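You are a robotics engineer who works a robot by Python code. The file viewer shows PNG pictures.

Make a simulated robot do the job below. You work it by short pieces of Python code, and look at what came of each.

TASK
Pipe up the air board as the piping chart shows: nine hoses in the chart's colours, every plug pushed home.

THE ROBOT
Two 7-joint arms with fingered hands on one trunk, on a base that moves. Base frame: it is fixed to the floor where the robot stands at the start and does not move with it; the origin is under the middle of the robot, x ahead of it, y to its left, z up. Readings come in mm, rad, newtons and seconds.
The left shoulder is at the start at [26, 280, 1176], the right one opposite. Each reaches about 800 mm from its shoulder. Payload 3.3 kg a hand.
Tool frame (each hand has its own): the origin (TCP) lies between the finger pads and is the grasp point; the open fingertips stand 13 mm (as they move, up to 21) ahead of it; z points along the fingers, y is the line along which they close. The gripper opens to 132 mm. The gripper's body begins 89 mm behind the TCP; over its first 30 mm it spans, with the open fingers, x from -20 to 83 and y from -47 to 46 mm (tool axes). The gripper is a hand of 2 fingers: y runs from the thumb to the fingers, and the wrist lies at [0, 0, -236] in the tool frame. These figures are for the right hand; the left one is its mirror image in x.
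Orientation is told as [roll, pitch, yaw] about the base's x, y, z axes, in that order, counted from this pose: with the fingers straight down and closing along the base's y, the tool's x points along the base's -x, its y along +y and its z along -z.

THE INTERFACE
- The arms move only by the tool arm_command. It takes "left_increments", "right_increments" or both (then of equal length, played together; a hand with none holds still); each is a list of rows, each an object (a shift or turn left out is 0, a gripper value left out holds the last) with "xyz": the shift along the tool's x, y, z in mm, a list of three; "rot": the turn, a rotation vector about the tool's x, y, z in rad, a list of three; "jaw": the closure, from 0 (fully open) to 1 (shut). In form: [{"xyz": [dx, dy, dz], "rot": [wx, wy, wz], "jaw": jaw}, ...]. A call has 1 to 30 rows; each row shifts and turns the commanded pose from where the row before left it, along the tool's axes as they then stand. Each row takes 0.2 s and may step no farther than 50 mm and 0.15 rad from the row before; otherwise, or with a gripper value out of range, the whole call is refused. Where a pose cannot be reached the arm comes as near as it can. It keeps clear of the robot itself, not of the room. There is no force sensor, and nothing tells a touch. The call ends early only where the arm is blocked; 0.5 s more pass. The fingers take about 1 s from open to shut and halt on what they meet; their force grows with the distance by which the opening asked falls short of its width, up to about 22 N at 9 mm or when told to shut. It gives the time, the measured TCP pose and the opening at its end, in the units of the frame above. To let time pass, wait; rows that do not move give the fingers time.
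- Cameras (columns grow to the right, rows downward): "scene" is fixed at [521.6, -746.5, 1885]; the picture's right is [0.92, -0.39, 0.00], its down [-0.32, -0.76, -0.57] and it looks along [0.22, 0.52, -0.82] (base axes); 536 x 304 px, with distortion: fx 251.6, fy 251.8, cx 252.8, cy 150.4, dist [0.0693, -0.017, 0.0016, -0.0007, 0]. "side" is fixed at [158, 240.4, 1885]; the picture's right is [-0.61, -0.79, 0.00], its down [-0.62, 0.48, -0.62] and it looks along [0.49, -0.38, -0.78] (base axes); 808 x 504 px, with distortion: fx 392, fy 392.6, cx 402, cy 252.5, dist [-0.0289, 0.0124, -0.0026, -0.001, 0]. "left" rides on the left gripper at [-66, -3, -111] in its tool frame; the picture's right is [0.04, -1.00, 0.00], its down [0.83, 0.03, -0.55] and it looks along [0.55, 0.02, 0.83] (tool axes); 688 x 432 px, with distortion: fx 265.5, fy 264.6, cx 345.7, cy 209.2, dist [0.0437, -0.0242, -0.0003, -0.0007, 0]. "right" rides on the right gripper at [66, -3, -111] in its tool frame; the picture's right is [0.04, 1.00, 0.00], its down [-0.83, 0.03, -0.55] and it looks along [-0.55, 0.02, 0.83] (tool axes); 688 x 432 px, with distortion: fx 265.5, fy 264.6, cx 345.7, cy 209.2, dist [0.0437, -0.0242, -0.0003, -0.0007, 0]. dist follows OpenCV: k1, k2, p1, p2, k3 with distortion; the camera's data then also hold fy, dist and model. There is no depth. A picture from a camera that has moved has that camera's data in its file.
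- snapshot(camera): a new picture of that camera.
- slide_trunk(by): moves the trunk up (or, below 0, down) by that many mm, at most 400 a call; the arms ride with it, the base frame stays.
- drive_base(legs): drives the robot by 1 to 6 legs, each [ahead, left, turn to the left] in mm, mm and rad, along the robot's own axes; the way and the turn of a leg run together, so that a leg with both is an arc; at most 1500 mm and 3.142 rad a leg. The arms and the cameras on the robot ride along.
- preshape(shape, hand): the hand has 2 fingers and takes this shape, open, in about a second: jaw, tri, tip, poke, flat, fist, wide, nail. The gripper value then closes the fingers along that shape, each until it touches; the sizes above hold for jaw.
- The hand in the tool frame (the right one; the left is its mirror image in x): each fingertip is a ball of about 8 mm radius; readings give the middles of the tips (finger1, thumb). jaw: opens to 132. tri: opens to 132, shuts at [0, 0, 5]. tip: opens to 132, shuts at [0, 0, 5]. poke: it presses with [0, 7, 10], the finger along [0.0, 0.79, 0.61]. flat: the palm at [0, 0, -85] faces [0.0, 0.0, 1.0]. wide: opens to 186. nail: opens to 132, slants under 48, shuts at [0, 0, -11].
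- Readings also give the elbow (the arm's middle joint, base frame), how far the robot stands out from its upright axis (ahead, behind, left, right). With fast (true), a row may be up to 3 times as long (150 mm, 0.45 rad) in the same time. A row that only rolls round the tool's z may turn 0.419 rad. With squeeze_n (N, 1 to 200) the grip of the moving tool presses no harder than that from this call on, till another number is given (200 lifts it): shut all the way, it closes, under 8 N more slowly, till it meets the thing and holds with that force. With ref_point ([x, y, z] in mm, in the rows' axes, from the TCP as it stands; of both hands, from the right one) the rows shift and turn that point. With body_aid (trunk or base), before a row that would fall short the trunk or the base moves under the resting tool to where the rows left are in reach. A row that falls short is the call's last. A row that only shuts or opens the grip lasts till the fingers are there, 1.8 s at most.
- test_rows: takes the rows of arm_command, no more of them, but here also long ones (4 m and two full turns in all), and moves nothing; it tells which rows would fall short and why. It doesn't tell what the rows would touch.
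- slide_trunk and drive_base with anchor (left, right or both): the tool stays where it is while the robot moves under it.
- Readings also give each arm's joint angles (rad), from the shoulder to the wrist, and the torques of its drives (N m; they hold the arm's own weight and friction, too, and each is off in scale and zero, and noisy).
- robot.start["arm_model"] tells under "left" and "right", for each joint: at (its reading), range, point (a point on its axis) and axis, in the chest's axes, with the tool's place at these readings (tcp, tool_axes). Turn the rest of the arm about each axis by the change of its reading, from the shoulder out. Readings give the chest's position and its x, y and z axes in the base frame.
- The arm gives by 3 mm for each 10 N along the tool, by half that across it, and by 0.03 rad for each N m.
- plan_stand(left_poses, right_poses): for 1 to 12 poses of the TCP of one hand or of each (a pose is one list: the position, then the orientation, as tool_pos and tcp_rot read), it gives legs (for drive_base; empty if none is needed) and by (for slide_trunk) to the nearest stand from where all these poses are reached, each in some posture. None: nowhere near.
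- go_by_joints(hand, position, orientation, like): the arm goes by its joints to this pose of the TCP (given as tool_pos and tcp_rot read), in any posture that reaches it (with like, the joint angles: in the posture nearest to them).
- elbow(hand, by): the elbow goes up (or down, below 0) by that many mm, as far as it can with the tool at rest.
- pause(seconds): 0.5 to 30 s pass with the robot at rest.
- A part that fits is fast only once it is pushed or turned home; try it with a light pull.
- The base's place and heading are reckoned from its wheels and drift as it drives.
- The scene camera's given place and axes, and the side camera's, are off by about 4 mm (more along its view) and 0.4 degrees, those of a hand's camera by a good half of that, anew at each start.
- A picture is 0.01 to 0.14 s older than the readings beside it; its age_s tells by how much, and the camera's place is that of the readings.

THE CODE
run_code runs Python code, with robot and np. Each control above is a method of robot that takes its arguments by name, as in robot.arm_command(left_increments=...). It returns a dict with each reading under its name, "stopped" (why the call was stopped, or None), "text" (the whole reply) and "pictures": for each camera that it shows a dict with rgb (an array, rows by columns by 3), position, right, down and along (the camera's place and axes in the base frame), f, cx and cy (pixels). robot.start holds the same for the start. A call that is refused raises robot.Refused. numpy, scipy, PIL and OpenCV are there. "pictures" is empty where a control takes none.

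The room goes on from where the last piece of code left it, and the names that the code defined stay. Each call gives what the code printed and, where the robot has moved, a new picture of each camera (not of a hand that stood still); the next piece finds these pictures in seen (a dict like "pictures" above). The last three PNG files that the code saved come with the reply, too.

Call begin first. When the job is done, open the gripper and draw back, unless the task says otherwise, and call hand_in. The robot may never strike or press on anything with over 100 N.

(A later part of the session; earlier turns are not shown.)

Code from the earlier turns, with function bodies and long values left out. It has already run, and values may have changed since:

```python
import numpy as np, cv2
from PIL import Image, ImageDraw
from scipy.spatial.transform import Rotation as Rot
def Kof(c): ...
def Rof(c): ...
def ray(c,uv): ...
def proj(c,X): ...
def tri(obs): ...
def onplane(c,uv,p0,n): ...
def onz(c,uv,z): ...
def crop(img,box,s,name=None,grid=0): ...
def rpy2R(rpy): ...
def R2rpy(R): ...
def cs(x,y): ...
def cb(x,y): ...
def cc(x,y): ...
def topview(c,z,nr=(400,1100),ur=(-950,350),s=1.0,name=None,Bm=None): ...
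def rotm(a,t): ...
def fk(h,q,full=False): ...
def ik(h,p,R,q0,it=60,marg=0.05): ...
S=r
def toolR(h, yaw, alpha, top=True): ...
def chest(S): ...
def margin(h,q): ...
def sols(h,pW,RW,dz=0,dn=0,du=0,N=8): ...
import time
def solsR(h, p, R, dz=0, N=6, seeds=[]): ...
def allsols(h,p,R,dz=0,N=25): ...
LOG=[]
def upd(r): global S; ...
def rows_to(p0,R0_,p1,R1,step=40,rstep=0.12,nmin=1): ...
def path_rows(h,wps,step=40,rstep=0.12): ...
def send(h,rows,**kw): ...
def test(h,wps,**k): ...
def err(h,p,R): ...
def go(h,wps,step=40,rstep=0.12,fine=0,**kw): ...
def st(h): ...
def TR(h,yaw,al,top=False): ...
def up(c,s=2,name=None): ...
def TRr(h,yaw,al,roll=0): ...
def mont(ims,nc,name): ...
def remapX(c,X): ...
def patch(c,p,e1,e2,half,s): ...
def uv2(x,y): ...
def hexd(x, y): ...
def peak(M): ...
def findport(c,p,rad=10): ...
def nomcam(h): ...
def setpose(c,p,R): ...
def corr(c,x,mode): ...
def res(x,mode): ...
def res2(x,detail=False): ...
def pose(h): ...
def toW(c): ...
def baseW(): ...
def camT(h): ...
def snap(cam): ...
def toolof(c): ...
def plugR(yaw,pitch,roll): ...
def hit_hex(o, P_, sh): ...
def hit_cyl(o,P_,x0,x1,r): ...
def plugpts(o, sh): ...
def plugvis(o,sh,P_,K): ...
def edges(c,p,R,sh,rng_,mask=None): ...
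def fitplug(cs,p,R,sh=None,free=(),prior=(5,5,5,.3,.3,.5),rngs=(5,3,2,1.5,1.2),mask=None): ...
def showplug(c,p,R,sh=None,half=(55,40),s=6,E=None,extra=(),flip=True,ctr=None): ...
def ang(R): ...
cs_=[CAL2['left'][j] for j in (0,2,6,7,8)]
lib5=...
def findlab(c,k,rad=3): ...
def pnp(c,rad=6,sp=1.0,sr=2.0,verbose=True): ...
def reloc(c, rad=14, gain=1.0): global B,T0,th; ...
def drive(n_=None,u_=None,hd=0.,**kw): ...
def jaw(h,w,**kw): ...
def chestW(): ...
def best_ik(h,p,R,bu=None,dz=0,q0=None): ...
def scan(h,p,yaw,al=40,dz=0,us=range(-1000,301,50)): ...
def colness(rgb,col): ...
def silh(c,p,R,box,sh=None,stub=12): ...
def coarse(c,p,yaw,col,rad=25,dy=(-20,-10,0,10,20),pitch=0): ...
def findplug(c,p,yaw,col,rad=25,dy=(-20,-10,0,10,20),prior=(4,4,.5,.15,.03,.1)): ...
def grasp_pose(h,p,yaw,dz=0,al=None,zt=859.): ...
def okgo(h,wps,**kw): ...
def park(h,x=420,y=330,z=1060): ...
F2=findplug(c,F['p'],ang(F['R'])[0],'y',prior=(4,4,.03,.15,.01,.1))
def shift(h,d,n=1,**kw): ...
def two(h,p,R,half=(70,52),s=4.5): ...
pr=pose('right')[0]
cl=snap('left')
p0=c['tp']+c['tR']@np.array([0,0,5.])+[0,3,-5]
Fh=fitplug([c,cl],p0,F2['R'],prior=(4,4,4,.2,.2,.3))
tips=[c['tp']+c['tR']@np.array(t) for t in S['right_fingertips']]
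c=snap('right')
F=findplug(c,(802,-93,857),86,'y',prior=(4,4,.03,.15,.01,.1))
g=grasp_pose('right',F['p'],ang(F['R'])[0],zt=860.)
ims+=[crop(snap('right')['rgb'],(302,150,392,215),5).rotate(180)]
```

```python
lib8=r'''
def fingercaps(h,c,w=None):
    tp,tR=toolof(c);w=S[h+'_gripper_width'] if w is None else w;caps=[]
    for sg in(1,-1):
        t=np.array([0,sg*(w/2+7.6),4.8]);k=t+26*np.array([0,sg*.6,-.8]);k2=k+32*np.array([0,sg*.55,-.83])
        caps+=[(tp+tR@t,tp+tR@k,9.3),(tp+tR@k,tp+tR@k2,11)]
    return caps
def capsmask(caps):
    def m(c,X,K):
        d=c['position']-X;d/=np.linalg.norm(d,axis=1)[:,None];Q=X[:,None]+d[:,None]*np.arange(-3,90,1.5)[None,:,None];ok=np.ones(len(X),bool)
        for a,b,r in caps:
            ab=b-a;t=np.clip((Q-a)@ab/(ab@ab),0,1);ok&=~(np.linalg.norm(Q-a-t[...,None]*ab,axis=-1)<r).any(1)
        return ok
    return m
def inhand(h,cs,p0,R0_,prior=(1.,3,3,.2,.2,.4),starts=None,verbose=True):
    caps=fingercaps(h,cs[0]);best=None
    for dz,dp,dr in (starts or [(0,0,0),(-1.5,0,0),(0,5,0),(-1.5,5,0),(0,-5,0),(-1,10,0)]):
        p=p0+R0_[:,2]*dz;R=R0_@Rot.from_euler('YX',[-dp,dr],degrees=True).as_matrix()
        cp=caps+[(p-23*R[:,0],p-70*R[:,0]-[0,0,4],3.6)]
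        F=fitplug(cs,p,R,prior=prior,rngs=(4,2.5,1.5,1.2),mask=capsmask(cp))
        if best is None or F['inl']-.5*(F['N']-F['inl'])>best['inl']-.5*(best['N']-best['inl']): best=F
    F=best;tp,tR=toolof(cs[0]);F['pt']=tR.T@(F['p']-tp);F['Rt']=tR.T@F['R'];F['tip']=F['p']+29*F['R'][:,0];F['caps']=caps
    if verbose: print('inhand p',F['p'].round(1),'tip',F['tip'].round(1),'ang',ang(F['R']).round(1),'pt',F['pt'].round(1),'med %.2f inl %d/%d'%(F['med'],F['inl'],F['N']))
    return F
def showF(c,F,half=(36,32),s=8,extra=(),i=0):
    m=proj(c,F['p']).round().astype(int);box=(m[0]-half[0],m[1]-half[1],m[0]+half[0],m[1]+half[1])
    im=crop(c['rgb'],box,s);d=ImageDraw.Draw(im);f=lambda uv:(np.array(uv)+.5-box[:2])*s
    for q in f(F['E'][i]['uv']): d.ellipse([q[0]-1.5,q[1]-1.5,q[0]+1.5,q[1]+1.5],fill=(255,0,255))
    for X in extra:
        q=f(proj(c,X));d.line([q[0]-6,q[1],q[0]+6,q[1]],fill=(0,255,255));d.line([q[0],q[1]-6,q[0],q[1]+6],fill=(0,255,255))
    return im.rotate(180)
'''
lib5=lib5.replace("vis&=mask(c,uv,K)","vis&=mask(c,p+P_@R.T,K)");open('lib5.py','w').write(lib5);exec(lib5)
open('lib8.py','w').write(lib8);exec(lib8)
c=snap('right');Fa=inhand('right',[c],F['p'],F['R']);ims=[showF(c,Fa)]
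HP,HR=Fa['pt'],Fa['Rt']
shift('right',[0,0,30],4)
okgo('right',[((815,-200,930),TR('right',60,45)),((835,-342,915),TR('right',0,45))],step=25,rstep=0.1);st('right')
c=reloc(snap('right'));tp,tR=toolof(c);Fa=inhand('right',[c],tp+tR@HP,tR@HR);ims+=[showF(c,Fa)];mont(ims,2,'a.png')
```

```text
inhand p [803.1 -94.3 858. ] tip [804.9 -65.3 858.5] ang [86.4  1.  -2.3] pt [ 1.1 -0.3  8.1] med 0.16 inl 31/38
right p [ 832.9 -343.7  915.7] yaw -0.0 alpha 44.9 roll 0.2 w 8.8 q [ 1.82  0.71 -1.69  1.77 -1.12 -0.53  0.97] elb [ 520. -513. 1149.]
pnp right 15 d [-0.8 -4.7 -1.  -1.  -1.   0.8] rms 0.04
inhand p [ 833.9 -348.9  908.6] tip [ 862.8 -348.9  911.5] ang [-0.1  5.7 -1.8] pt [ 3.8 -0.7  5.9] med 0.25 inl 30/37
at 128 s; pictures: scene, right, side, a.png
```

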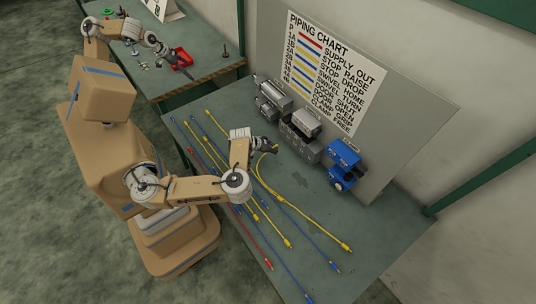

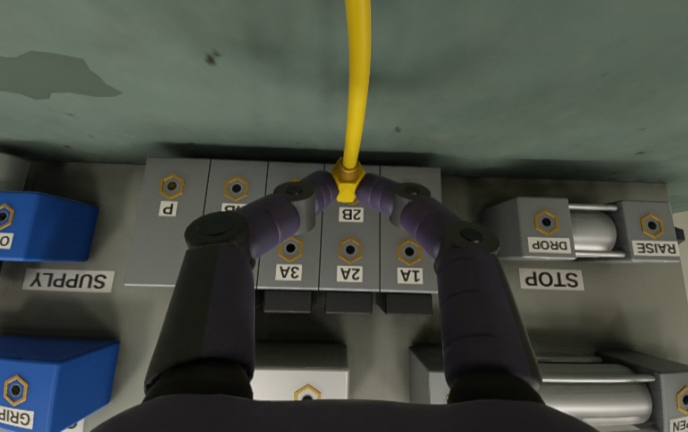

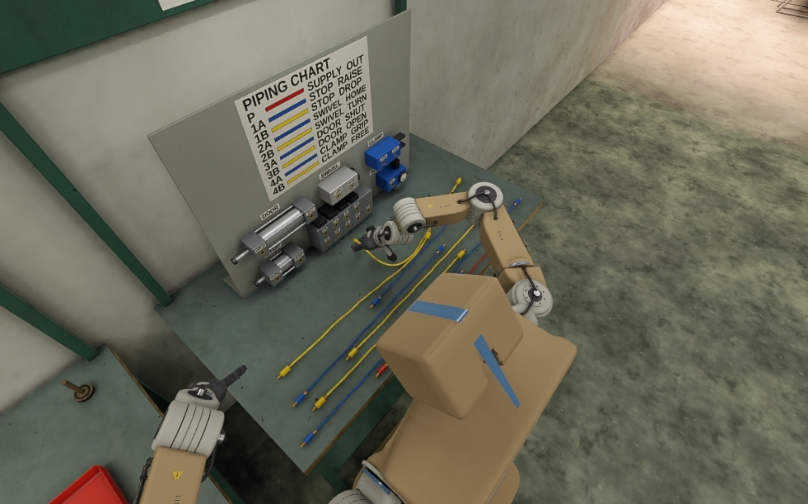

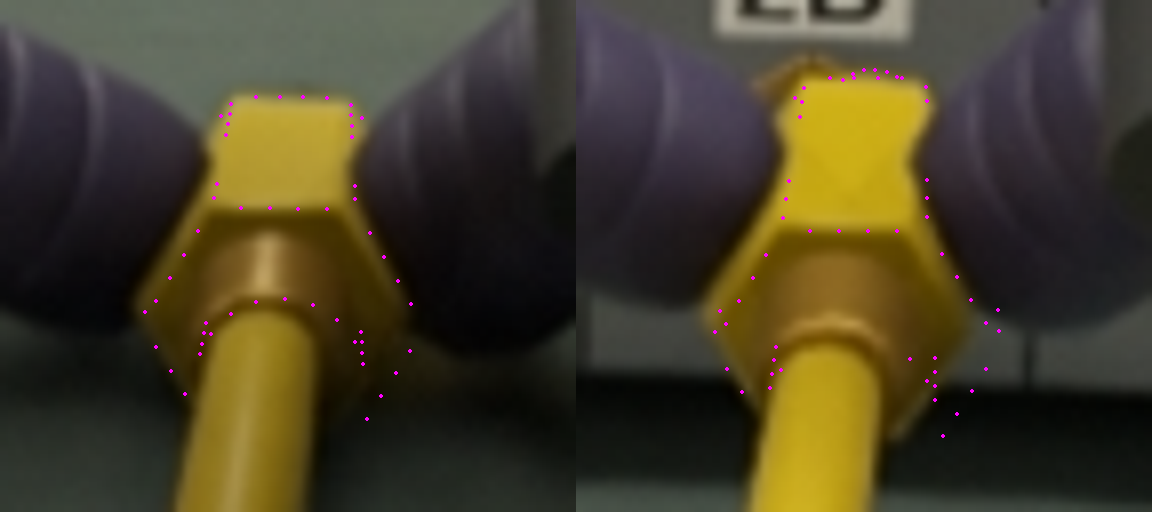

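```python
lib9=r'''
RS=dict(Rh=8.08,Lh=13.0,rs=3.25,Ls=16.,rf=4.7,rf2=4.2,Lf=8.)
SUP=6
_an=np.radians(np.arange(0,420,60));_c16=np.radians(np.arange(0,360,20))
def rend(c,p,R,box,sh=RS):
    Rh,Lh=sh['Rh'],sh['Lh'];o=R.T@(c['position']-p)
    M=np.zeros(((box[3]-box[1])*SUP,(box[2]-box[0])*SUP),np.uint8)
    ring=lambda x,r,a:np.c_[np.full(len(a),x),r*np.cos(a),r*np.sin(a)]
    V=np.r_[ring(-Lh,Rh,_an),ring(Lh,Rh,_an)]
    t0=Lh+sh['Ls']-sh['rs'];ST=np.r_[ring(Lh,sh['rs'],_c16),ring(t0,sh['rs'],_c16),ring(t0+.5*sh['rs'],.866*sh['rs'],_c16),ring(t0+.866*sh['rs'],.5*sh['rs'],_c16),[[t0+sh['rs'],0,0]]]
    FE=np.r_[ring(-Lh,sh['rf'],_c16),ring(-Lh-sh['Lf'],sh['rf2'],_c16)]
    HO=np.r_[ring(-Lh-sh['Lf'],3.1,_c16),ring(-Lh-sh['Lf']-25,4.2,_c16)+[0,0,-.7]]
    uv=(proj(c,p+np.r_[V,ST,FE,HO]@R.T)+.5-box[:2])*SUP-.5;q=(uv*16).round().astype(np.int32)
    qV=q[:14];qS=q[14:14+len(ST)];qF=q[14+len(ST):14+len(ST)+len(FE)];qH=q[-len(HO):]
    def fill(a,v): cv2.fillConvexPoly(M,cv2.convexHull(np.ascontiguousarray(a)),v,8,4)
    def body():
        for i in range(6):
            a=_an[i]+np.pi/6
            if o[1]*np.cos(a)+o[2]*np.sin(a)>Rh*.866: fill(qV[[i,i+1,i+8,i+7]],1+i)
        if o[0]<-Lh: fill(qV[:6],7)
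        if o[0]>Lh: fill(qV[7:13],8)
    if o[0]<-Lh: fill(qS,9);body();fill(qF,10);fill(qH,11)
    elif o[0]>Lh: fill(qH,11);fill(qF,10);body();fill(qS,9)
    else: fill(qH,11);fill(qF,10);fill(qS,9);body()
    return M
def cover(M,labs,box,sig):
    w,h_=box[2]-box[0],box[3]-box[1]
    return np.stack([cv2.GaussianBlur(cv2.resize((M==l).astype('f'),(w,h_),interpolation=cv2.INTER_AREA),(0,0),sig) for l in labs],-1)
def pixocc(c,p,R,box,caps):
    # pixels where a capsule lies in front of the plug (or of the plug's depth, next to it)
    xs,ys=np.meshgrid(np.arange(box[0],box[2]),np.arange(box[1],box[3]));d=ray(c,np.c_[xs.ravel(),ys.ravel()]);o=R.T@(c['position']-p);dl=d@R
    t0=np.zeros(len(d));t1=np.full(len(d),1e5)
    pl=[(np.array([0,np.cos(a),np.sin(a)]),7+1.2) for a in np.radians(np.arange(30,360,60))]+[(np.array([1.,0,0]),13.+16),(np.array([-1.,0,0]),13.+1)]
    for nn,dd in pl:
        den=dl@nn;t=(dd-o@nn)/np.where(np.abs(den)<1e-9,1e-9,den);t1=np.where(den>0,np.minimum(t1,t),t1);t0=np.where(den<=0,np.maximum(t0,t),t0)
    t0=np.clip(t0,0,np.linalg.norm(o)+30)+2.5;occ=np.zeros(len(d),bool)
    for a,b,r in caps:
        for s_ in np.linspace(0,1,7):
            v=a+(b-a)*s_-c['position'];tc=d@v;m2=v@v-tc**2;occ|=(m2<r*r)&(tc-np.sqrt(np.maximum(r*r-m2,0))<t0)
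    return occ.reshape(xs.shape)
def rfit(cs,p,R,caps=(),prior=(2.,3,3,.3,.3,.5),sched=((2.,4),(1.2,3),(.7,2),(.7,2)),p_ref=None,R_ref=None,nit=3):
    p=np.array(p,float);p_ref=p.copy() if p_ref is None else p_ref;R_ref=R.copy() if R_ref is None else R_ref
    pr=np.array(prior,float)[[0,1,2,5,4,3]];st_=np.array([.3,.15,.15,.03,.012,.012]);K3=cv2.getStructuringElement(cv2.MORPH_ELLIPSE,(3,3))
    for sig,dil in sched:
        D=[]
        for c in cs:
            uv=proj(c,p+np.outer([-22,0,30],R[:,0]));rad=9*c['f']/((p-c['position'])@c['along'])*1.3+8
            box=np.r_[np.floor(uv.min(0)-rad),np.ceil(uv.max(0)+rad)].astype(int);H,W_=c['rgb'].shape[:2];box=np.clip(box,0,[W_,H,W_,H])
            I=c['rgb'][box[1]:box[3],box[0]:box[2]].astype('f')
            if sig>.75: I=cv2.GaussianBlur(I,(0,0),np.sqrt(sig**2-.5))
            M=rend(c,p,R,box);labs=[l for l in range(1,12) if (M==l).sum()>SUP*SUP*1.5];C=cover(M,labs,box,.3)
            sil=(C.sum(-1)>.3).astype(np.uint8);dm=cv2.dilate(sil,K3,iterations=dil)
            _,lb=cv2.distanceTransformWithLabels(dm,cv2.DIST_L2,3,labelType=cv2.DIST_LABEL_PIXEL)
            lut=np.zeros((lb.max()+1,3),'f');lut[lb[dm==0]]=I[dm==0];bg=cv2.GaussianBlur(lut[lb],(0,0),.8)
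            w=dm.astype('f')
            hm=cv2.resize((M==11).astype('f'),dm.shape[::-1],interpolation=cv2.INTER_AREA)>.2
            w[cv2.dilate(hm.astype(np.uint8),K3,iterations=dil)>0]=0
            fm=cv2.resize(((M==10)|(M==9)).astype('f'),dm.shape[::-1],interpolation=cv2.INTER_AREA)>.97
            w[cv2.erode(fm.astype(np.uint8),K3)>0]*=.15
            if len(caps): w[pixocc(c,p,R,box,caps)]=0
            sel=w>0;ys,xs=np.nonzero(sel)
            D.append(dict(c=c,box=box,I=I[sel],bg=bg[sel],w=w[sel],sel=sel,labs=labs,xy=np.c_[(xs-xs.mean())/15,(ys-ys.mean())/15],full=I,w0=w[sel]))
        for it in range(nit):
            Hs=np.diag(1/pr**2);x0=np.r_[R_ref.T@(p-p_ref),Rot.from_matrix(R_ref.T@R).as_rotvec()];g=-x0/pr**2;cost=0;nw=0
            for d in D:
                def cov(p_,R_): return cover(rend(d['c'],p_,R_,d['box']),d['labs'],d['box'],sig)[d['sel']]
                def des(C):
                    return np.concatenate([C,C*d['xy'][:,:1],C*d['xy'][:,1:]],1),d['I']-(1-C.sum(1))[:,None]*d['bg']
                A,y=des(cov(p,R));nl=len(d['labs']);reg=np.diag(np.r_[np.full(nl,1e-3),np.full(2*nl,.7)])
                for k in range(2):
                    W=d['w'][:,None];Ai=np.linalg.inv(A.T@(A*W)+reg);co=Ai@(A.T@(y*W));r=y-A@co
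                    d['w']=d['w0']/(1+(r**2).sum(1)/16**2)
                W=d['w'][:,None];Ai=np.linalg.inv(A.T@(A*W)+reg);J=[]
                for k in range(6):
                    rr=[]
                    for sg in(1,-1):
                        dx=np.zeros(6);dx[k]=sg*st_[k]*max(1,sig)
                        A2,y2=des(cov(p+R@dx[:3],R@Rot.from_rotvec(dx[3:]).as_matrix()));rr.append(y2-A2@co)
                    j=(rr[0]-rr[1])/(2*st_[k]*max(1,sig));j=j-A@(Ai@(A.T@(j*W)));J.append((j*np.sqrt(W)).ravel())
                J=np.array(J).T/(14*max(1,sig));rv=(r*np.sqrt(W)).ravel()/(14*max(1,sig));Hs=Hs+J.T@J;g=g-J.T@rv
                cost+=(d['w0']*np.log(1+(r**2).sum(1)/16**2)).sum();nw+=d['w0'].sum();d['r']=r
            dx=np.linalg.solve(Hs,g)*1.15;dx*=min(1,1/np.abs(dx/[2,1.2,1.2,.2,.08,.08]).max())
            p=p+R@dx[:3];R=R@Rot.from_rotvec(dx[3:]).as_matrix()
    Cv=np.linalg.inv(Hs);Jt=np.c_[np.eye(3),np.array([[0,0,0],[0,0,29],[0,-29,0]])]
    return dict(p=p,R=R,tip=p+29*R[:,0],cost=cost/nw,D=D,sdtip=np.sqrt(np.diag(Jt@Cv@Jt.T)),sd=np.sqrt(np.diag(Cv)))
def showR(c,F,half=(36,32),s=8,extra=(),ctr=None):
    m=proj(c,F['p'] if ctr is None else ctr).round().astype(int);box=np.array((m[0]-half[0],m[1]-half[1],m[0]+half[0],m[1]+half[1]))
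    im=np.array(crop(c['rgb'],tuple(box),s));M=cv2.resize(rend(c,F['p'],F['R'],box),im.shape[1::-1],interpolation=cv2.INTER_NEAREST);M[M==11]=0
    e=(M!=np.roll(M,1,0))|(M!=np.roll(M,1,1));yy,xx=np.indices(e.shape);im[e&((xx//3+yy//3)%2==0)]=(255,0,255)
    im=Image.fromarray(im);d=ImageDraw.Draw(im);f=lambda uv:(np.array(uv)+.5-box[:2])*s
    for X in extra:
        q=f(proj(c,X));d.line([q[0]-6,q[1],q[0]+6,q[1]],fill=(0,255,255));d.line([q[0],q[1]-6,q[0],q[1]+6],fill=(0,255,255))
    return im.rotate(180)
def prF(F,t=''): print(t,'p',F['p'].round(1),'tip',F['tip'].round(1),'ang',ang(F['R']).round(1),'cost %.2f'%F['cost'],'sdtip',F['sdtip'].round(2))
'''
open('lib9.py','w').write(lib9);exec(lib9)
t=time.time()
caps=fingercaps('right',c)
for dp,dz,dx in [(0,0,0),(5,-1,0),(10,1,2),(5,0,-3)]:
    F1=rfit([c],Fa['p']+[dx,0,dz],plugR(0,np.radians(dp),0),caps,prior=(5,3,3,.3,.3,.5));prF(F1)
print(time.time()-t)
ims=[showR(c,F1)]
# known-truth check on the bench picture
cb_=[x for x in LOG if x['cam']=='right'][-5];Fb=rfit([cb_],F['p'],F['R'],prior=(5,3,3,.3,.3,.5));prF(Fb,'bench');print(F['p']);ims.append(showR(cb_,Fb))
mont(ims,2,'a.png')
```

```text
p [ 841.8 -348.1  906.4] tip [ 870.6 -348.5  910. ] ang [-1.   7.1  1.3] cost 0.53 sdtip [0.37 0.14 0.14]
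 p [ 841.1 -348.1  906.7] tip [ 869.9 -348.5  910.1] ang [-0.7  6.8  1.5] cost 0.56 sdtip [0.36 0.14 0.14]
 p [ 842.5 -348.   906.3] tip [ 871.2 -348.6  909.9] ang [-1.1  7.2  1.2] cost 0.50 sdtip [0.48 0.14 0.16]
 p [ 839.9 -348.1  907. ] tip [ 868.7 -348.2  910.3] ang [-0.1  6.6  0.9] cost 0.62 sdtip [0.42 0.12 0.15]
3.8791892528533936
bench p [803.2 -88.4 855. ] tip [805.3 -59.5 855.9] ang [85.8  1.8  0. ] cost 0.29 sdtip [0.21 0.06 0.11]
[803.05 -91.98 857.  ]
at 128 s; pictures: a.png
```

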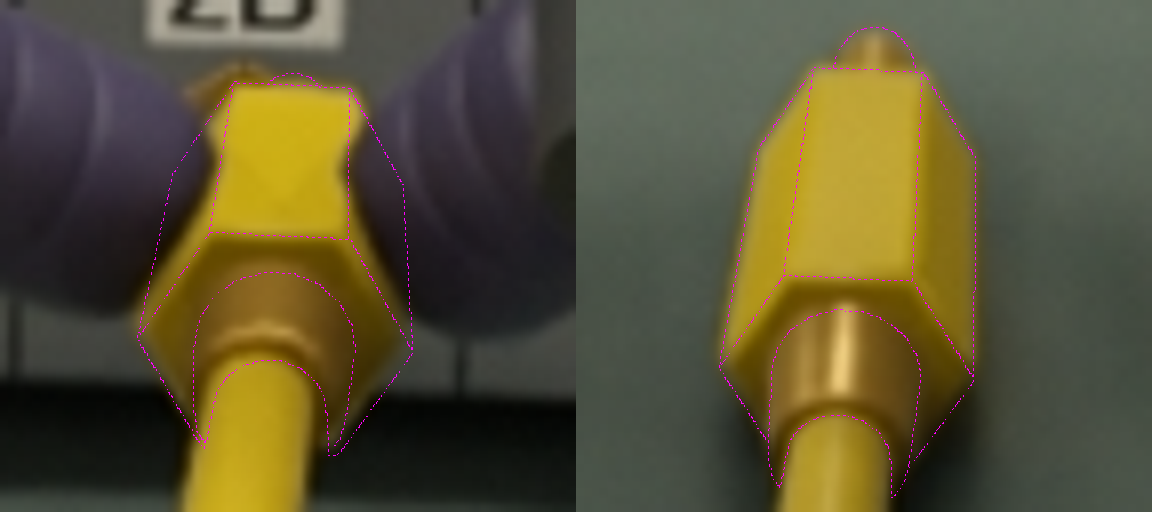

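```python
for Rh in(7.7,7.85,8.0,8.15):
    RS['Rh']=Rh;Fm=rfit(cs_[1:],np.array([812.5,-94.1,857.1]),plugR(np.radians(85.8),0,0),sched=((1.,3),(.7,2)));prF(Fm,str(Rh))
RS['Rh']=8.0
drive(250,-215,anchor='right');st('right')
for p_,y_ in[((790,-170,930),-60),((760,-170,930),-60),((760,-140,940),-60),((740,-120,940),-60)]:
    t_=test('left',[(p_,TR('left',y_,35))]);print(p_,t_['text'][:150])
```

```text
7.7 p [811.8 -93.9 857.9] tip [812.9 -65.  859.1] ang [88.   2.4 -1.2] cost 0.44 sdtip [0.02 0.06 0.06]
7.85 p [812.1 -93.8 857.6] tip [813.1 -64.9 858.7] ang [87.9  2.2 -0.5] cost 0.40 sdtip [0.02 0.05 0.05]
8.0 p [812.5 -93.7 857.2] tip [813.4 -64.7 858.4] ang [88.1  2.4  0. ] cost 0.40 sdtip [0.03 0.05 0.06]
8.15 p [812.6 -93.6 856.9] tip [813.6 -64.7 858.1] ang [88.   2.4  1.8] cost 0.46 sdtip [0.03 0.06 0.06]
base [ 255.34 -219.64   -0.  ]
right p [ 832.  -352.3  916.3] yaw -0.1 alpha 44.9 roll 0.1 w 0.0 q [ 1.84  0.25 -1.68  1.59 -1.31 -0.57  1.3 ] elb [ 571. -533. 1161.]
(790, -170, 930) every row is in reach
left fingertips at the last pose, as now bent (base frame): [[758.0, -29.0, 925.0], [867.0, 72.0, 925.0]]
(760, -170, 930) every row is in reach
left fingertips at the last pose, as now bent (base frame): [[729.0, -36.0, 925.0], [838.0, 65.0, 925.0]]
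(760, -140, 940) every row is in reach
left fingertips at the last pose, as now bent (base frame): [[722.0, -7.0, 935.0], [831.0, 95.0, 935.0]]
(740, -120, 940) every row is in reach
left fingertips at the last pose, as now bent (base frame): [[698.0, 9.0, 935.0], [807.0, 110.0, 935.0]]
at 131 s; pictures: scene, right, left, side
```

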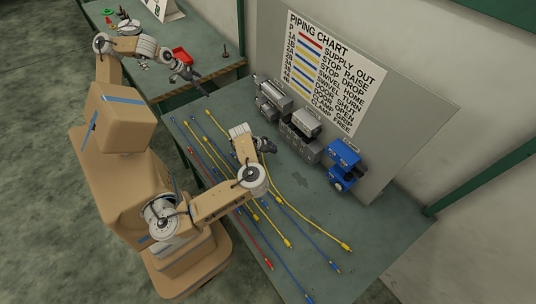

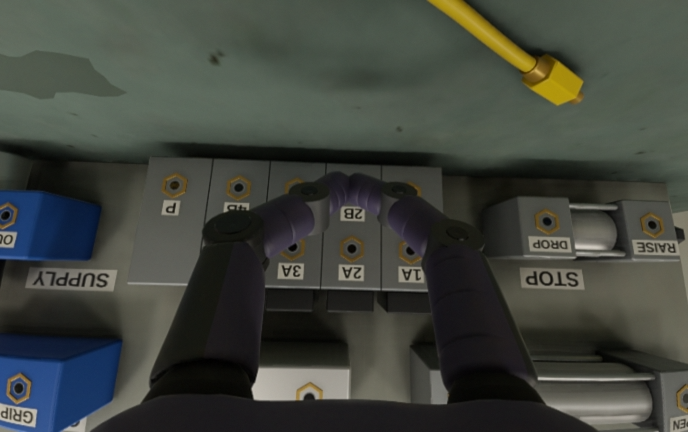

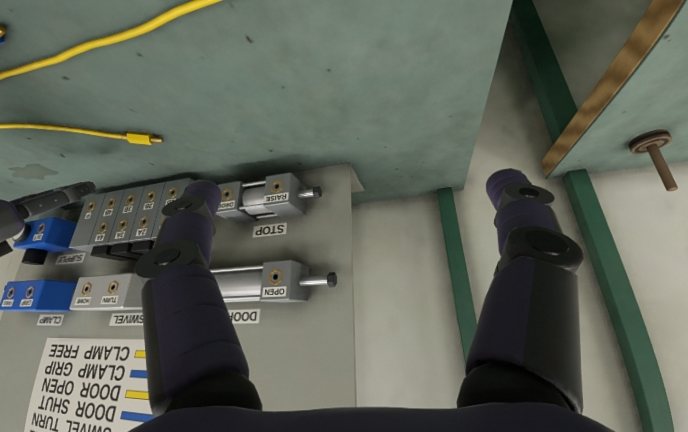

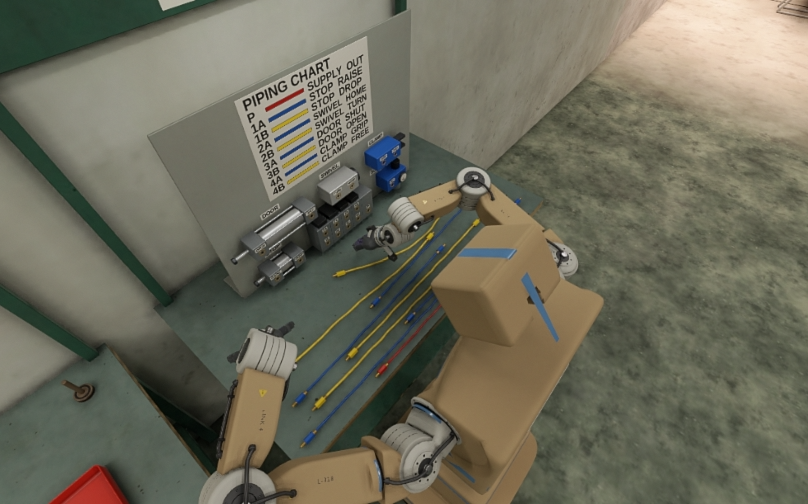

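```python
c=reloc(snap('right'))
p1=onz(c,(553,80),857);p2=onz(c,(500,45),854);yw=np.degrees(np.arctan2(*(p1-p2)[[1,0]]));print(p1,yw)
F=findplug(c,p1,yw,'y',prior=(4,4,.03,.15,.01,.1))
yw=ang(F['R'])[0]
shift('right',[-20,0,40],2)
upd(robot.preshape(shape='nail',hand='right'));jaw('right',26);print(S['right_gripper_width'],S['right_fingertips'])
def grasp_pose(h,p,yaw,dz=0,al=45,zt=859.,tz=5,top=False,gx=-3):
    R=TR(h,yaw,al,top);d=np.array([np.cos(np.radians(yaw)),np.sin(np.radians(yaw)),0])
    return np.array([p[0],p[1],zt+dz])+d*gx-tz*R[:,2],R
g=grasp_pose('right',F['p'],yw,35,40,tz=-11)
okgo('right',[g],fine=1);st('right')
c=snap('right');F=findplug(c,F['p'],yw,'y',prior=(4,4,.03,.15,.01,.1));showplug(c,F['p'],F['R'],half=(100,75),s=4).save('a.png')
```

```text
pnp right 13 d [-0.4  2.4  0.4 -0.9 -1.4  0.2] rms 0.05
[ 823.51 -248.38  857.  ] 65.21481074476903
plug sc 0.92 [ 823.8 -249.3  857. ] [62.1  0.6 -2.3] med 0.14 inl 66/77
26.0 [[0.2, 19.3, -11.4], [0.5, -21.8, -12.7]]
right p [ 825.3 -245.7  887. ] yaw 62.7 alpha 40.0 roll 0.2 w 26.1 q [ 1.81  0.26 -1.87  1.21 -0.67  0.28  0.06] elb [ 577. -536. 1147.]
plug sc 0.94 [ 822.5 -249.   857. ] [61.7  0.3  0.6] med 0.19 inl 57/72
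at 141 s; pictures: scene, right, side, a.png
```

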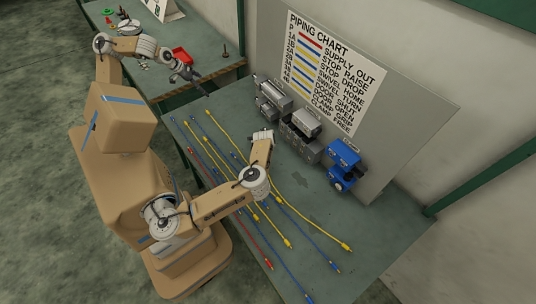

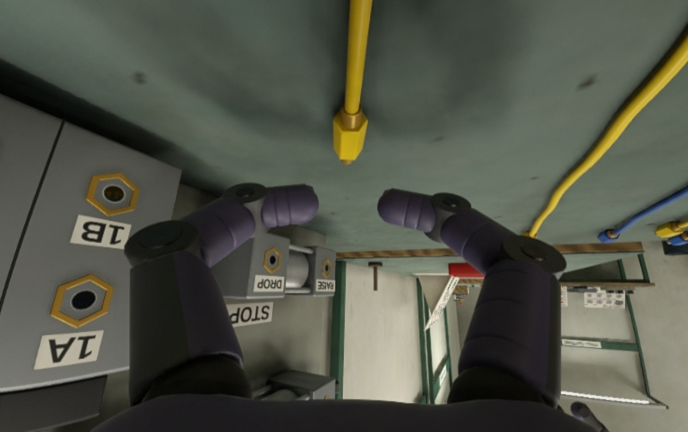

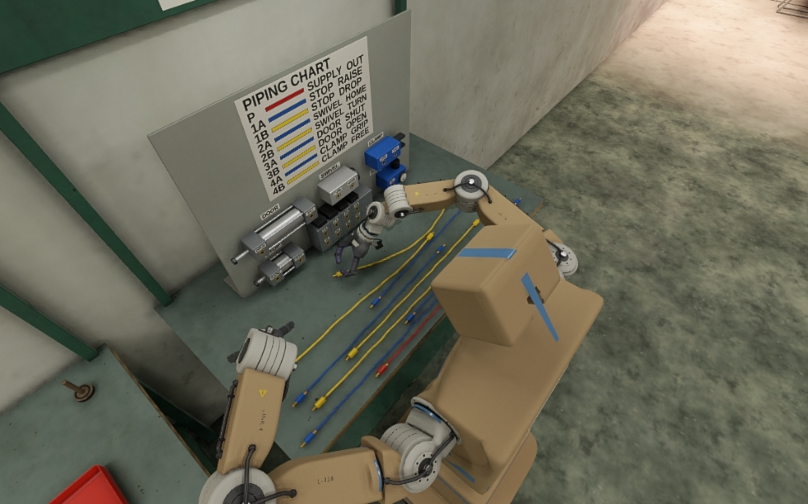

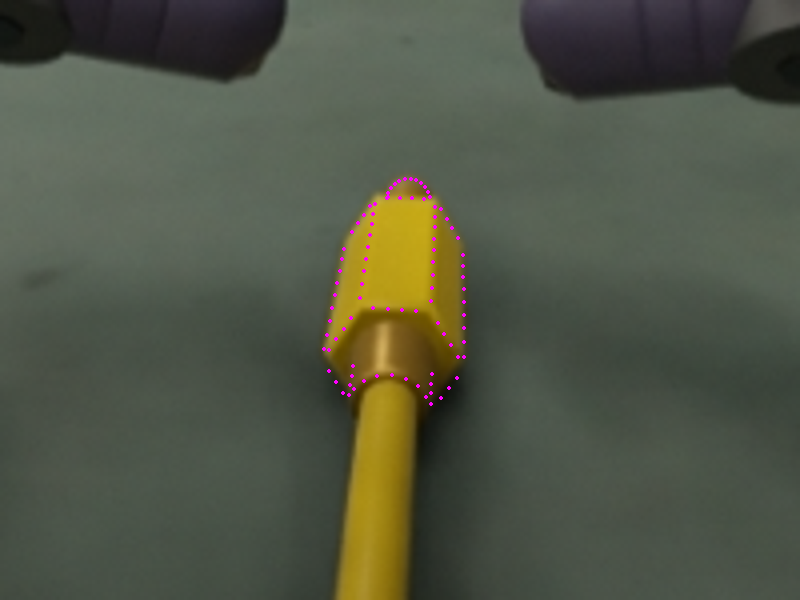

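```python
okgo('left',[((790,-110,950),TR('left',-75,35))])
g=grasp_pose('right',F['p'],ang(F['R'])[0],0,40,zt=858.5,tz=-11.5,gx=-2)
go('right',[(g[0]+[0,0,10],g[1])],fine=1);go('right',[g],step=5);st('right');print(g[0])
def views(h,s=6,half=(38,32)):
    o='left' if h=='right' else 'right';c=snap(h);cl=snap(o);tp,tR=toolof(c);X=tp+tR@np.mean(S[h+'_fingertips'],0);ims=[]
    for x in(c,cl):
        m=proj(x,X).round().astype(int);ims.append(crop(x['rgb'],(m[0]-half[0],m[1]-half[1],m[0]+half[0],m[1]+half[1]),s).rotate(180))
    print('w',S[h+'_gripper_width'],S[h+'_fingertips'],'tips at',X.round(1));return ims
i1=views('right')
send('right',[{'jaw':1.0}],squeeze_n=6);upd(robot.pause(seconds=1));i2=views('right')
send('right',[{'jaw':1.0}],squeeze_n=22);shift('right',[0,0,24],4);i3=views('right')
mont([i1[0],i2[0],i3[0],i1[1],i2[1],i3[1]],3,'a.png')
```

```text
right p [ 825.  -245.3  851.2] yaw 61.1 alpha 40.3 roll -0.2 w 26.1 q [ 1.73  0.26 -1.87  1.22 -0.62  0.21  0.04] elb [ 578. -538. 1124.]
[ 825.02 -244.26  849.69]
w 26.1 [[0.0, 20.4, -10.9], [0.1, -21.5, -11.2]] tips at [ 823.2 -251.2  859.6]
w 13.1 [[-0.6, 12.9, -11.7], [0.0, -14.4, -12.1]] tips at [ 822.9 -251.5  859. ]
w 9.9 [[-0.1, 11.3, -10.2], [-0.1, -14.3, -11.5]] tips at [ 824.2 -252.9  881.2]
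at 149 s; pictures: scene, right, left, side, a.png
```

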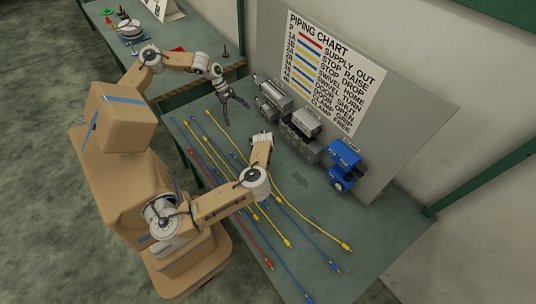

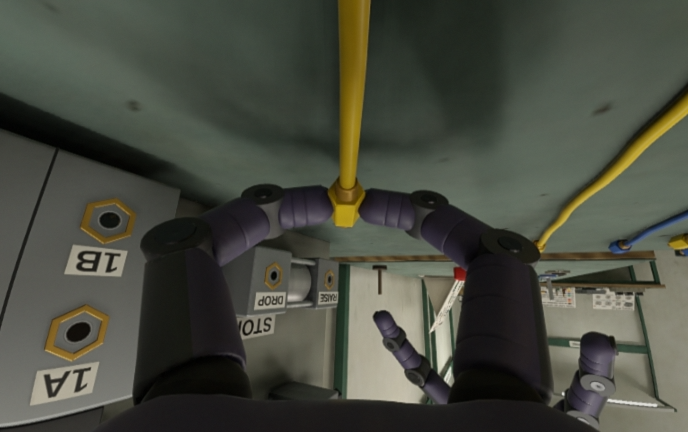

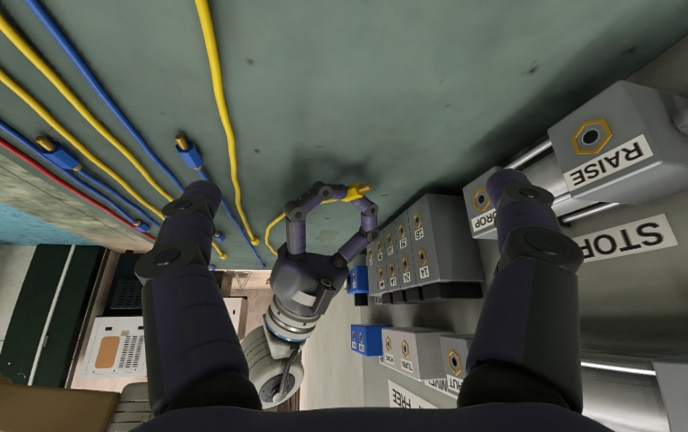

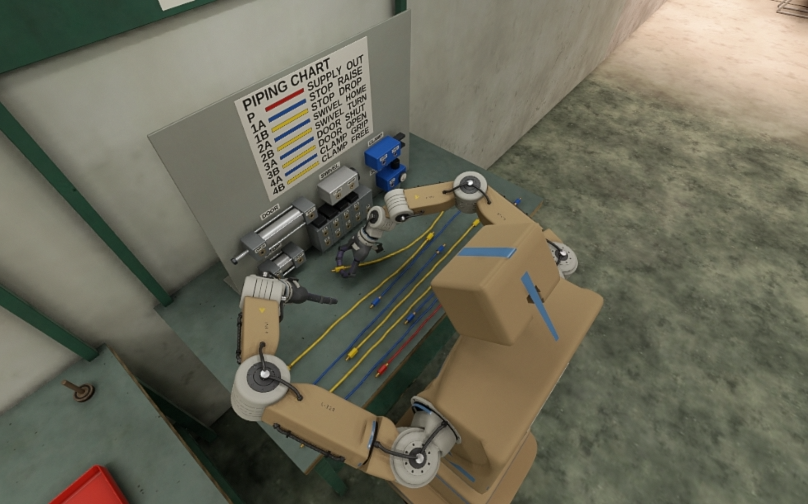

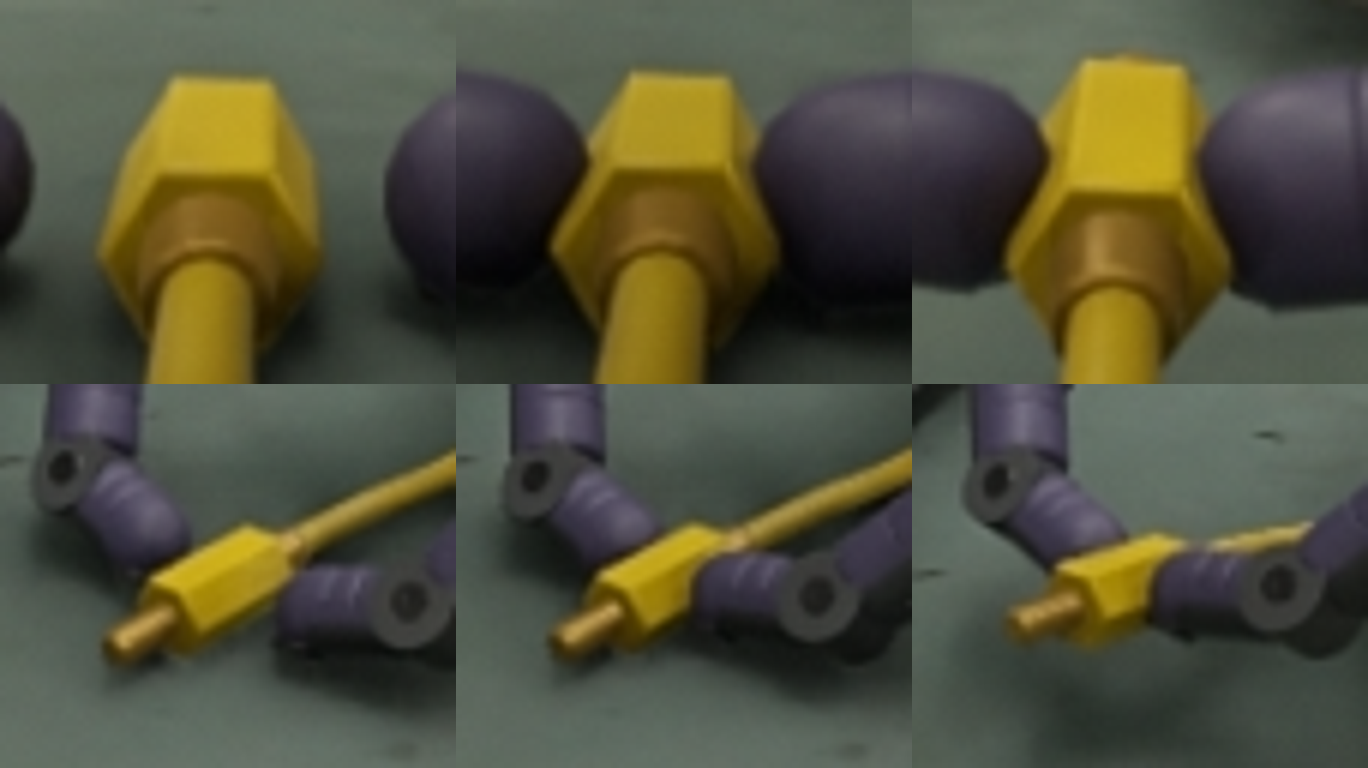

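```python
def fingercaps(h,c,w=None):
    tp,tR=toolof(c);w=S[h+'_gripper_width'] if w is None else w;caps=[];nail=S[h+'_shape']=='nail'
    for sg in(1,-1):
        t=np.array([0,sg*(w/2+7.8),-11.3 if nail else 4.8]);k=t+23*(np.array([0,sg*.96,-.28]) if nail else np.array([0,sg*.57,-.82]));k2=k+34*np.array([0,sg*.53,-.85])
        caps+=[(tp+tR@t,tp+tR@k,9.3),(tp+tR@k,tp+tR@k2,10.5)]
    return caps
def meas(h,both=False,prior=(1.5,3,3,.3,.3,.5),show=True,rl=False):
    global HP,HR
    c=snap(h);c=reloc(c) if rl else pnp(c,8,2,3);cs=[c]
    if both: cs.append(pnp(snap('left' if h=='right' else 'right'),8,2,3))
    tp,tR=toolof(c);F=rfit(cs,tp+tR@HP,tR@HR,fingercaps(h,c),prior=prior);prF(F)
    tips=tp+tR@np.array([0,0,-11.3 if S[h+'_shape']=='nail' else 4.8]);F['grip']=F['R'].T@(tips-F['p']);F['pt']=tR.T@(F['p']-tp);F['Rt']=tR.T@F['R'];F['cs']=cs;F['tp'],F['tR']=tp,tR
    print('   grip point in plug frame',F['grip'].round(1),'w',S[h+'_gripper_width'])
    return F
Rg=g[1];HP=Rg.T@(F['p']+[0,0,-1]-g[0]);HR=Rg.T@F['R']
G=meas('right',True,prior=(3,3,3,.3,.3,.5));HP,HR=G['pt'],G['Rt'];ims=[showR(x,G,s=6) for x in G['cs']]
okgo('right',[((835,-300,905),TR('right',35,40)),((865,-342,890),TR('right',0,40))],step=15,rstep=0.1);st('right')
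okgo('left',[((815,-190,935),TR('left',-62,35))])
G=meas('right',True,prior=(3,3,3,.3,.3,.5));HP,HR=G['pt'],G['Rt'];ims+=[showR(x,G,s=6) for x in G['cs']]
G1=meas('right',False,prior=(1,3,3,.3,.3,.5))
mont(ims,2,'a.png')
```

```text
pnp right 7 d [ 1.   0.3  0.2  0.5 -2.6  2.2] rms 0.05
pnp left 5 d [-0.4 -1.  -0.6 -0.7 -1.2  1.3] rms 0.09
 p [ 826.  -248.3  879.5] tip [ 839.9 -223.1  882.8] ang [61.2  6.7  2.2] cost 0.57 sdtip [0.09 0.08 0.06]
   grip point in plug frame [-4.2  0.4  2.9] w 9.9
right p [ 864.1 -340.2  889.9] yaw 0.1 alpha 39.9 roll -0.0 w 9.8 q [ 1.85  0.15 -1.81  1.31 -1.14 -0.38  1.13] elb [ 578. -507. 1162.]
pnp right 12 d [-0.3 -1.2 -0.7 -1.7 -1.4  0.1] rms 0.04
pnp left 9 d [-0.4 -0.7 -1.3 -2.2 -0.8  2.2] rms 0.04
 p [ 854.8 -341.8  899.3] tip [ 883.5 -341.9  903.1] ang [-0.2  7.6  1.1] cost 0.76 sdtip [0.1  0.07 0.06]
   grip point in plug frame [2.  0.5 0.3] w 9.8
pnp right 12 d [-0.3 -1.2 -0.7 -1.7 -1.5  0.1] rms 0.04
 p [ 853.2 -341.8  899.7] tip [ 882.  -341.9  903.3] ang [-0.2  7.   1.1] cost 0.63 sdtip [0.16 0.07 0.08]
   grip point in plug frame [ 3.5  0.6 -0.4] w 9.8
at 153 s; pictures: scene, right, left, side, a.png
```

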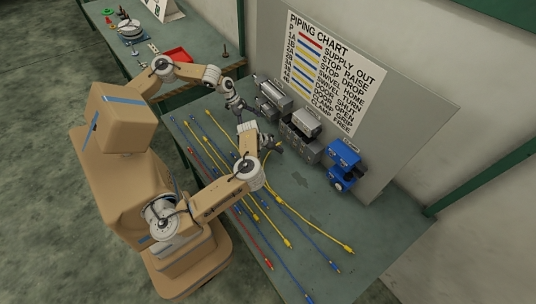

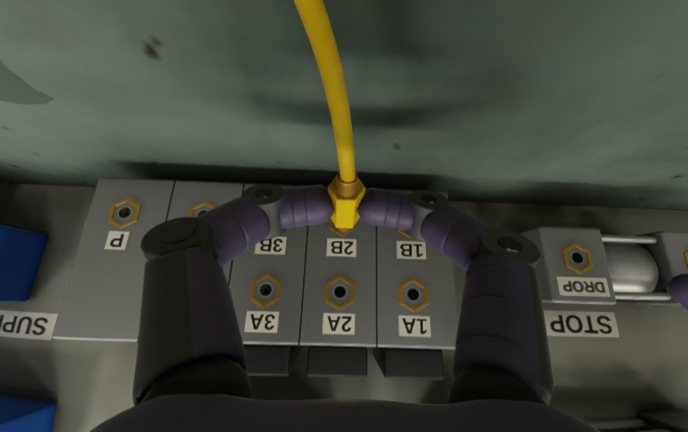

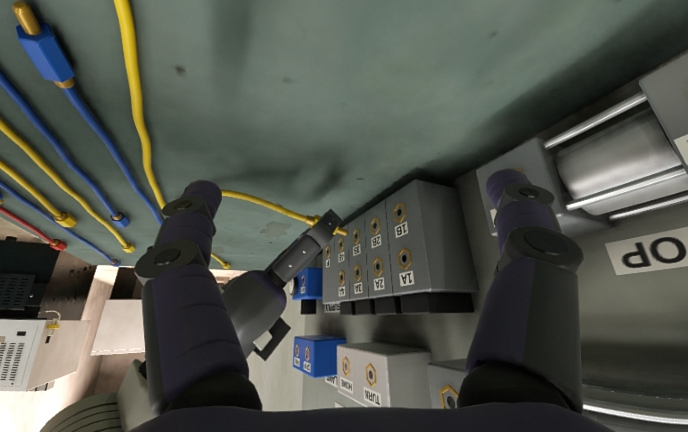

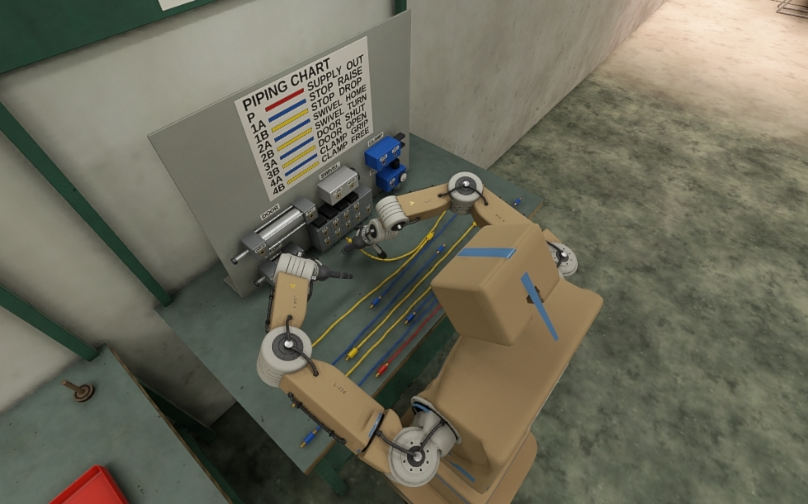

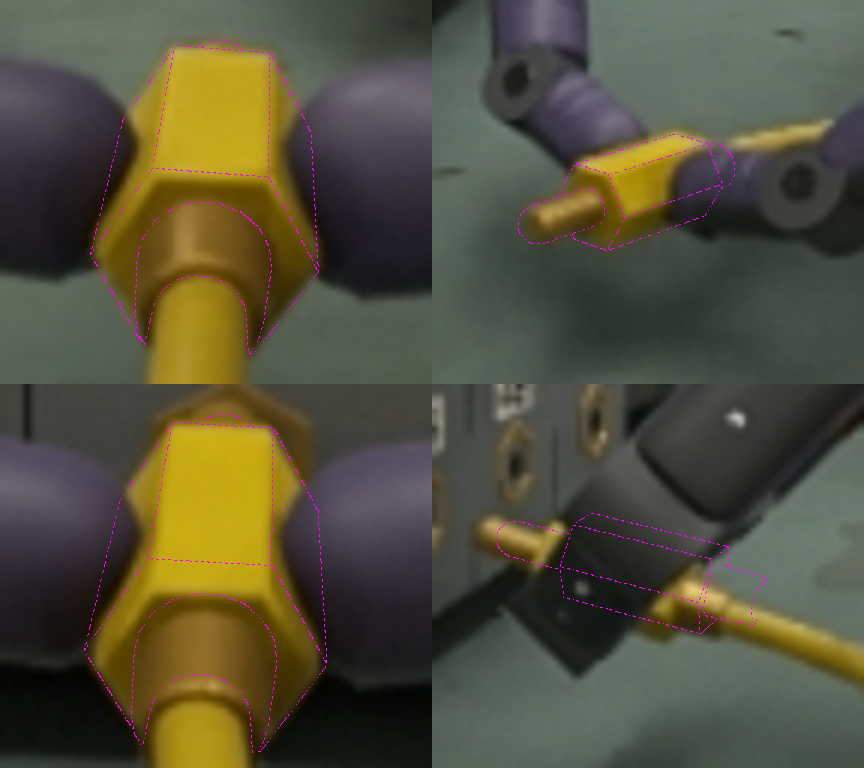

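```python
lib9=lib9.replace("np.full(2*nl,.7)","np.full(2*nl,6.)").replace("RS=dict(Rh=8.08","RS=dict(Rh=7.92");open('lib9.py','w').write(lib9);exec(lib9)
def tipz(h): return -11.3 if S[h+'_shape']=='nail' else 4.8
GRIP=np.array([-3.,0,2.5])
def cost_at(cs,p,R,caps):
    F=rfit(cs,p,R,caps,prior=(.7,1,1,.03,.03,.1),sched=((1.2,3),),nit=2);return F
def meas(h,both=False,prior=(1.,2,2,.2,.2,.4),rl=False,pitches=None,loc=True):
    global HP,HR
    c=snap(h);c=reloc(c) if rl else (pnp(c,8,2,3,False) if loc else c);cs=[c]
    if both: cs.append(pnp(snap('left' if h=='right' else 'right'),8,2,3,False))
    tp,tR=toolof(c);tips=tp+tR@[0,0,tipz(h)];caps=fingercaps(h,c);best=None
    for dp in ((-8,-4,0,4,8,12) if pitches is None else pitches):
        R=Rot.from_rotvec(tR[:,1]*np.sign(tR[:,1]@(tR@HR)[:,1])*-np.radians(dp)).as_matrix()@tR@HR
        F=cost_at(cs[:1],tips-R@GRIP,R,caps)
        if best is None or F['cost']<best['cost']: best=F
    pref=tips-best['R']@GRIP
    F=rfit(cs,best['p'],best['R'],caps,prior=prior,sched=((1.2,3),(.7,2),(.7,2)),p_ref=pref);prF(F,'[%d]'%c.get('np',0))
    F['grip']=F['R'].T@(tips-F['p']);F['pt']=tR.T@(F['p']-tp);F['Rt']=tR.T@F['R'];F['cs']=cs;F['tp'],F['tR']=tp,tR;F['tips']=tips
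    print('    grip',F['grip'].round(1),'w',S[h+'_gripper_width'],'t',S['time_s']);HP,HR=F['pt'],F['Rt']
    return F
G=meas('right',True);ims=[showR(x,G,s=5) for x in G['cs']]
shift('right',[0,0,48],3)
G=meas('right',True);ims+=[showR(x,G,s=5) for x in G['cs']]
upd(robot.pause(seconds=4))
G=meas('right',True);ims+=[showR(x,G,s=5) for x in G['cs']]
shift('right',[0,0,-48],3)
G=meas('right',True);ims+=[showR(x,G,s=5) for x in G['cs']]
mont(ims,4,'a.png')
```

```text
[12] p [ 860.6 -341.5  897. ] tip [ 888.7 -341.4  904.2] ang [ 0.3 14.3  0.8] cost 0.56 sdtip [0.11 0.06 0.07]
    grip [-3.1  0.4  3.6] w 9.8 t 153.3
[11] p [ 858.5 -340.2  946.3] tip [ 885.  -339.9  958.2] ang [ 0.6 24.3  0.9] cost 0.78 sdtip [0.07 0.05 0.08]
    grip [-0.8  0.2  2.5] w 9.4 t 155.0
[11] p [ 858.9 -340.1  946.4] tip [ 885.6 -339.8  957.6] ang [ 0.7 22.7  0.8] cost 0.81 sdtip [0.07 0.05 0.08]
    grip [-1.3  0.2  2.5] w 9.4 t 159.0
[12] p [ 859.  -340.7  896.9] tip [ 885.3 -340.4  909. ] ang [ 0.6 24.7 -0. ] cost 0.80 sdtip [0.09 0.04 0.07]
    grip [-0.6  0.2  2.5] w 9.4 t 160.2
at 160 s; pictures: scene, side, a.png
```

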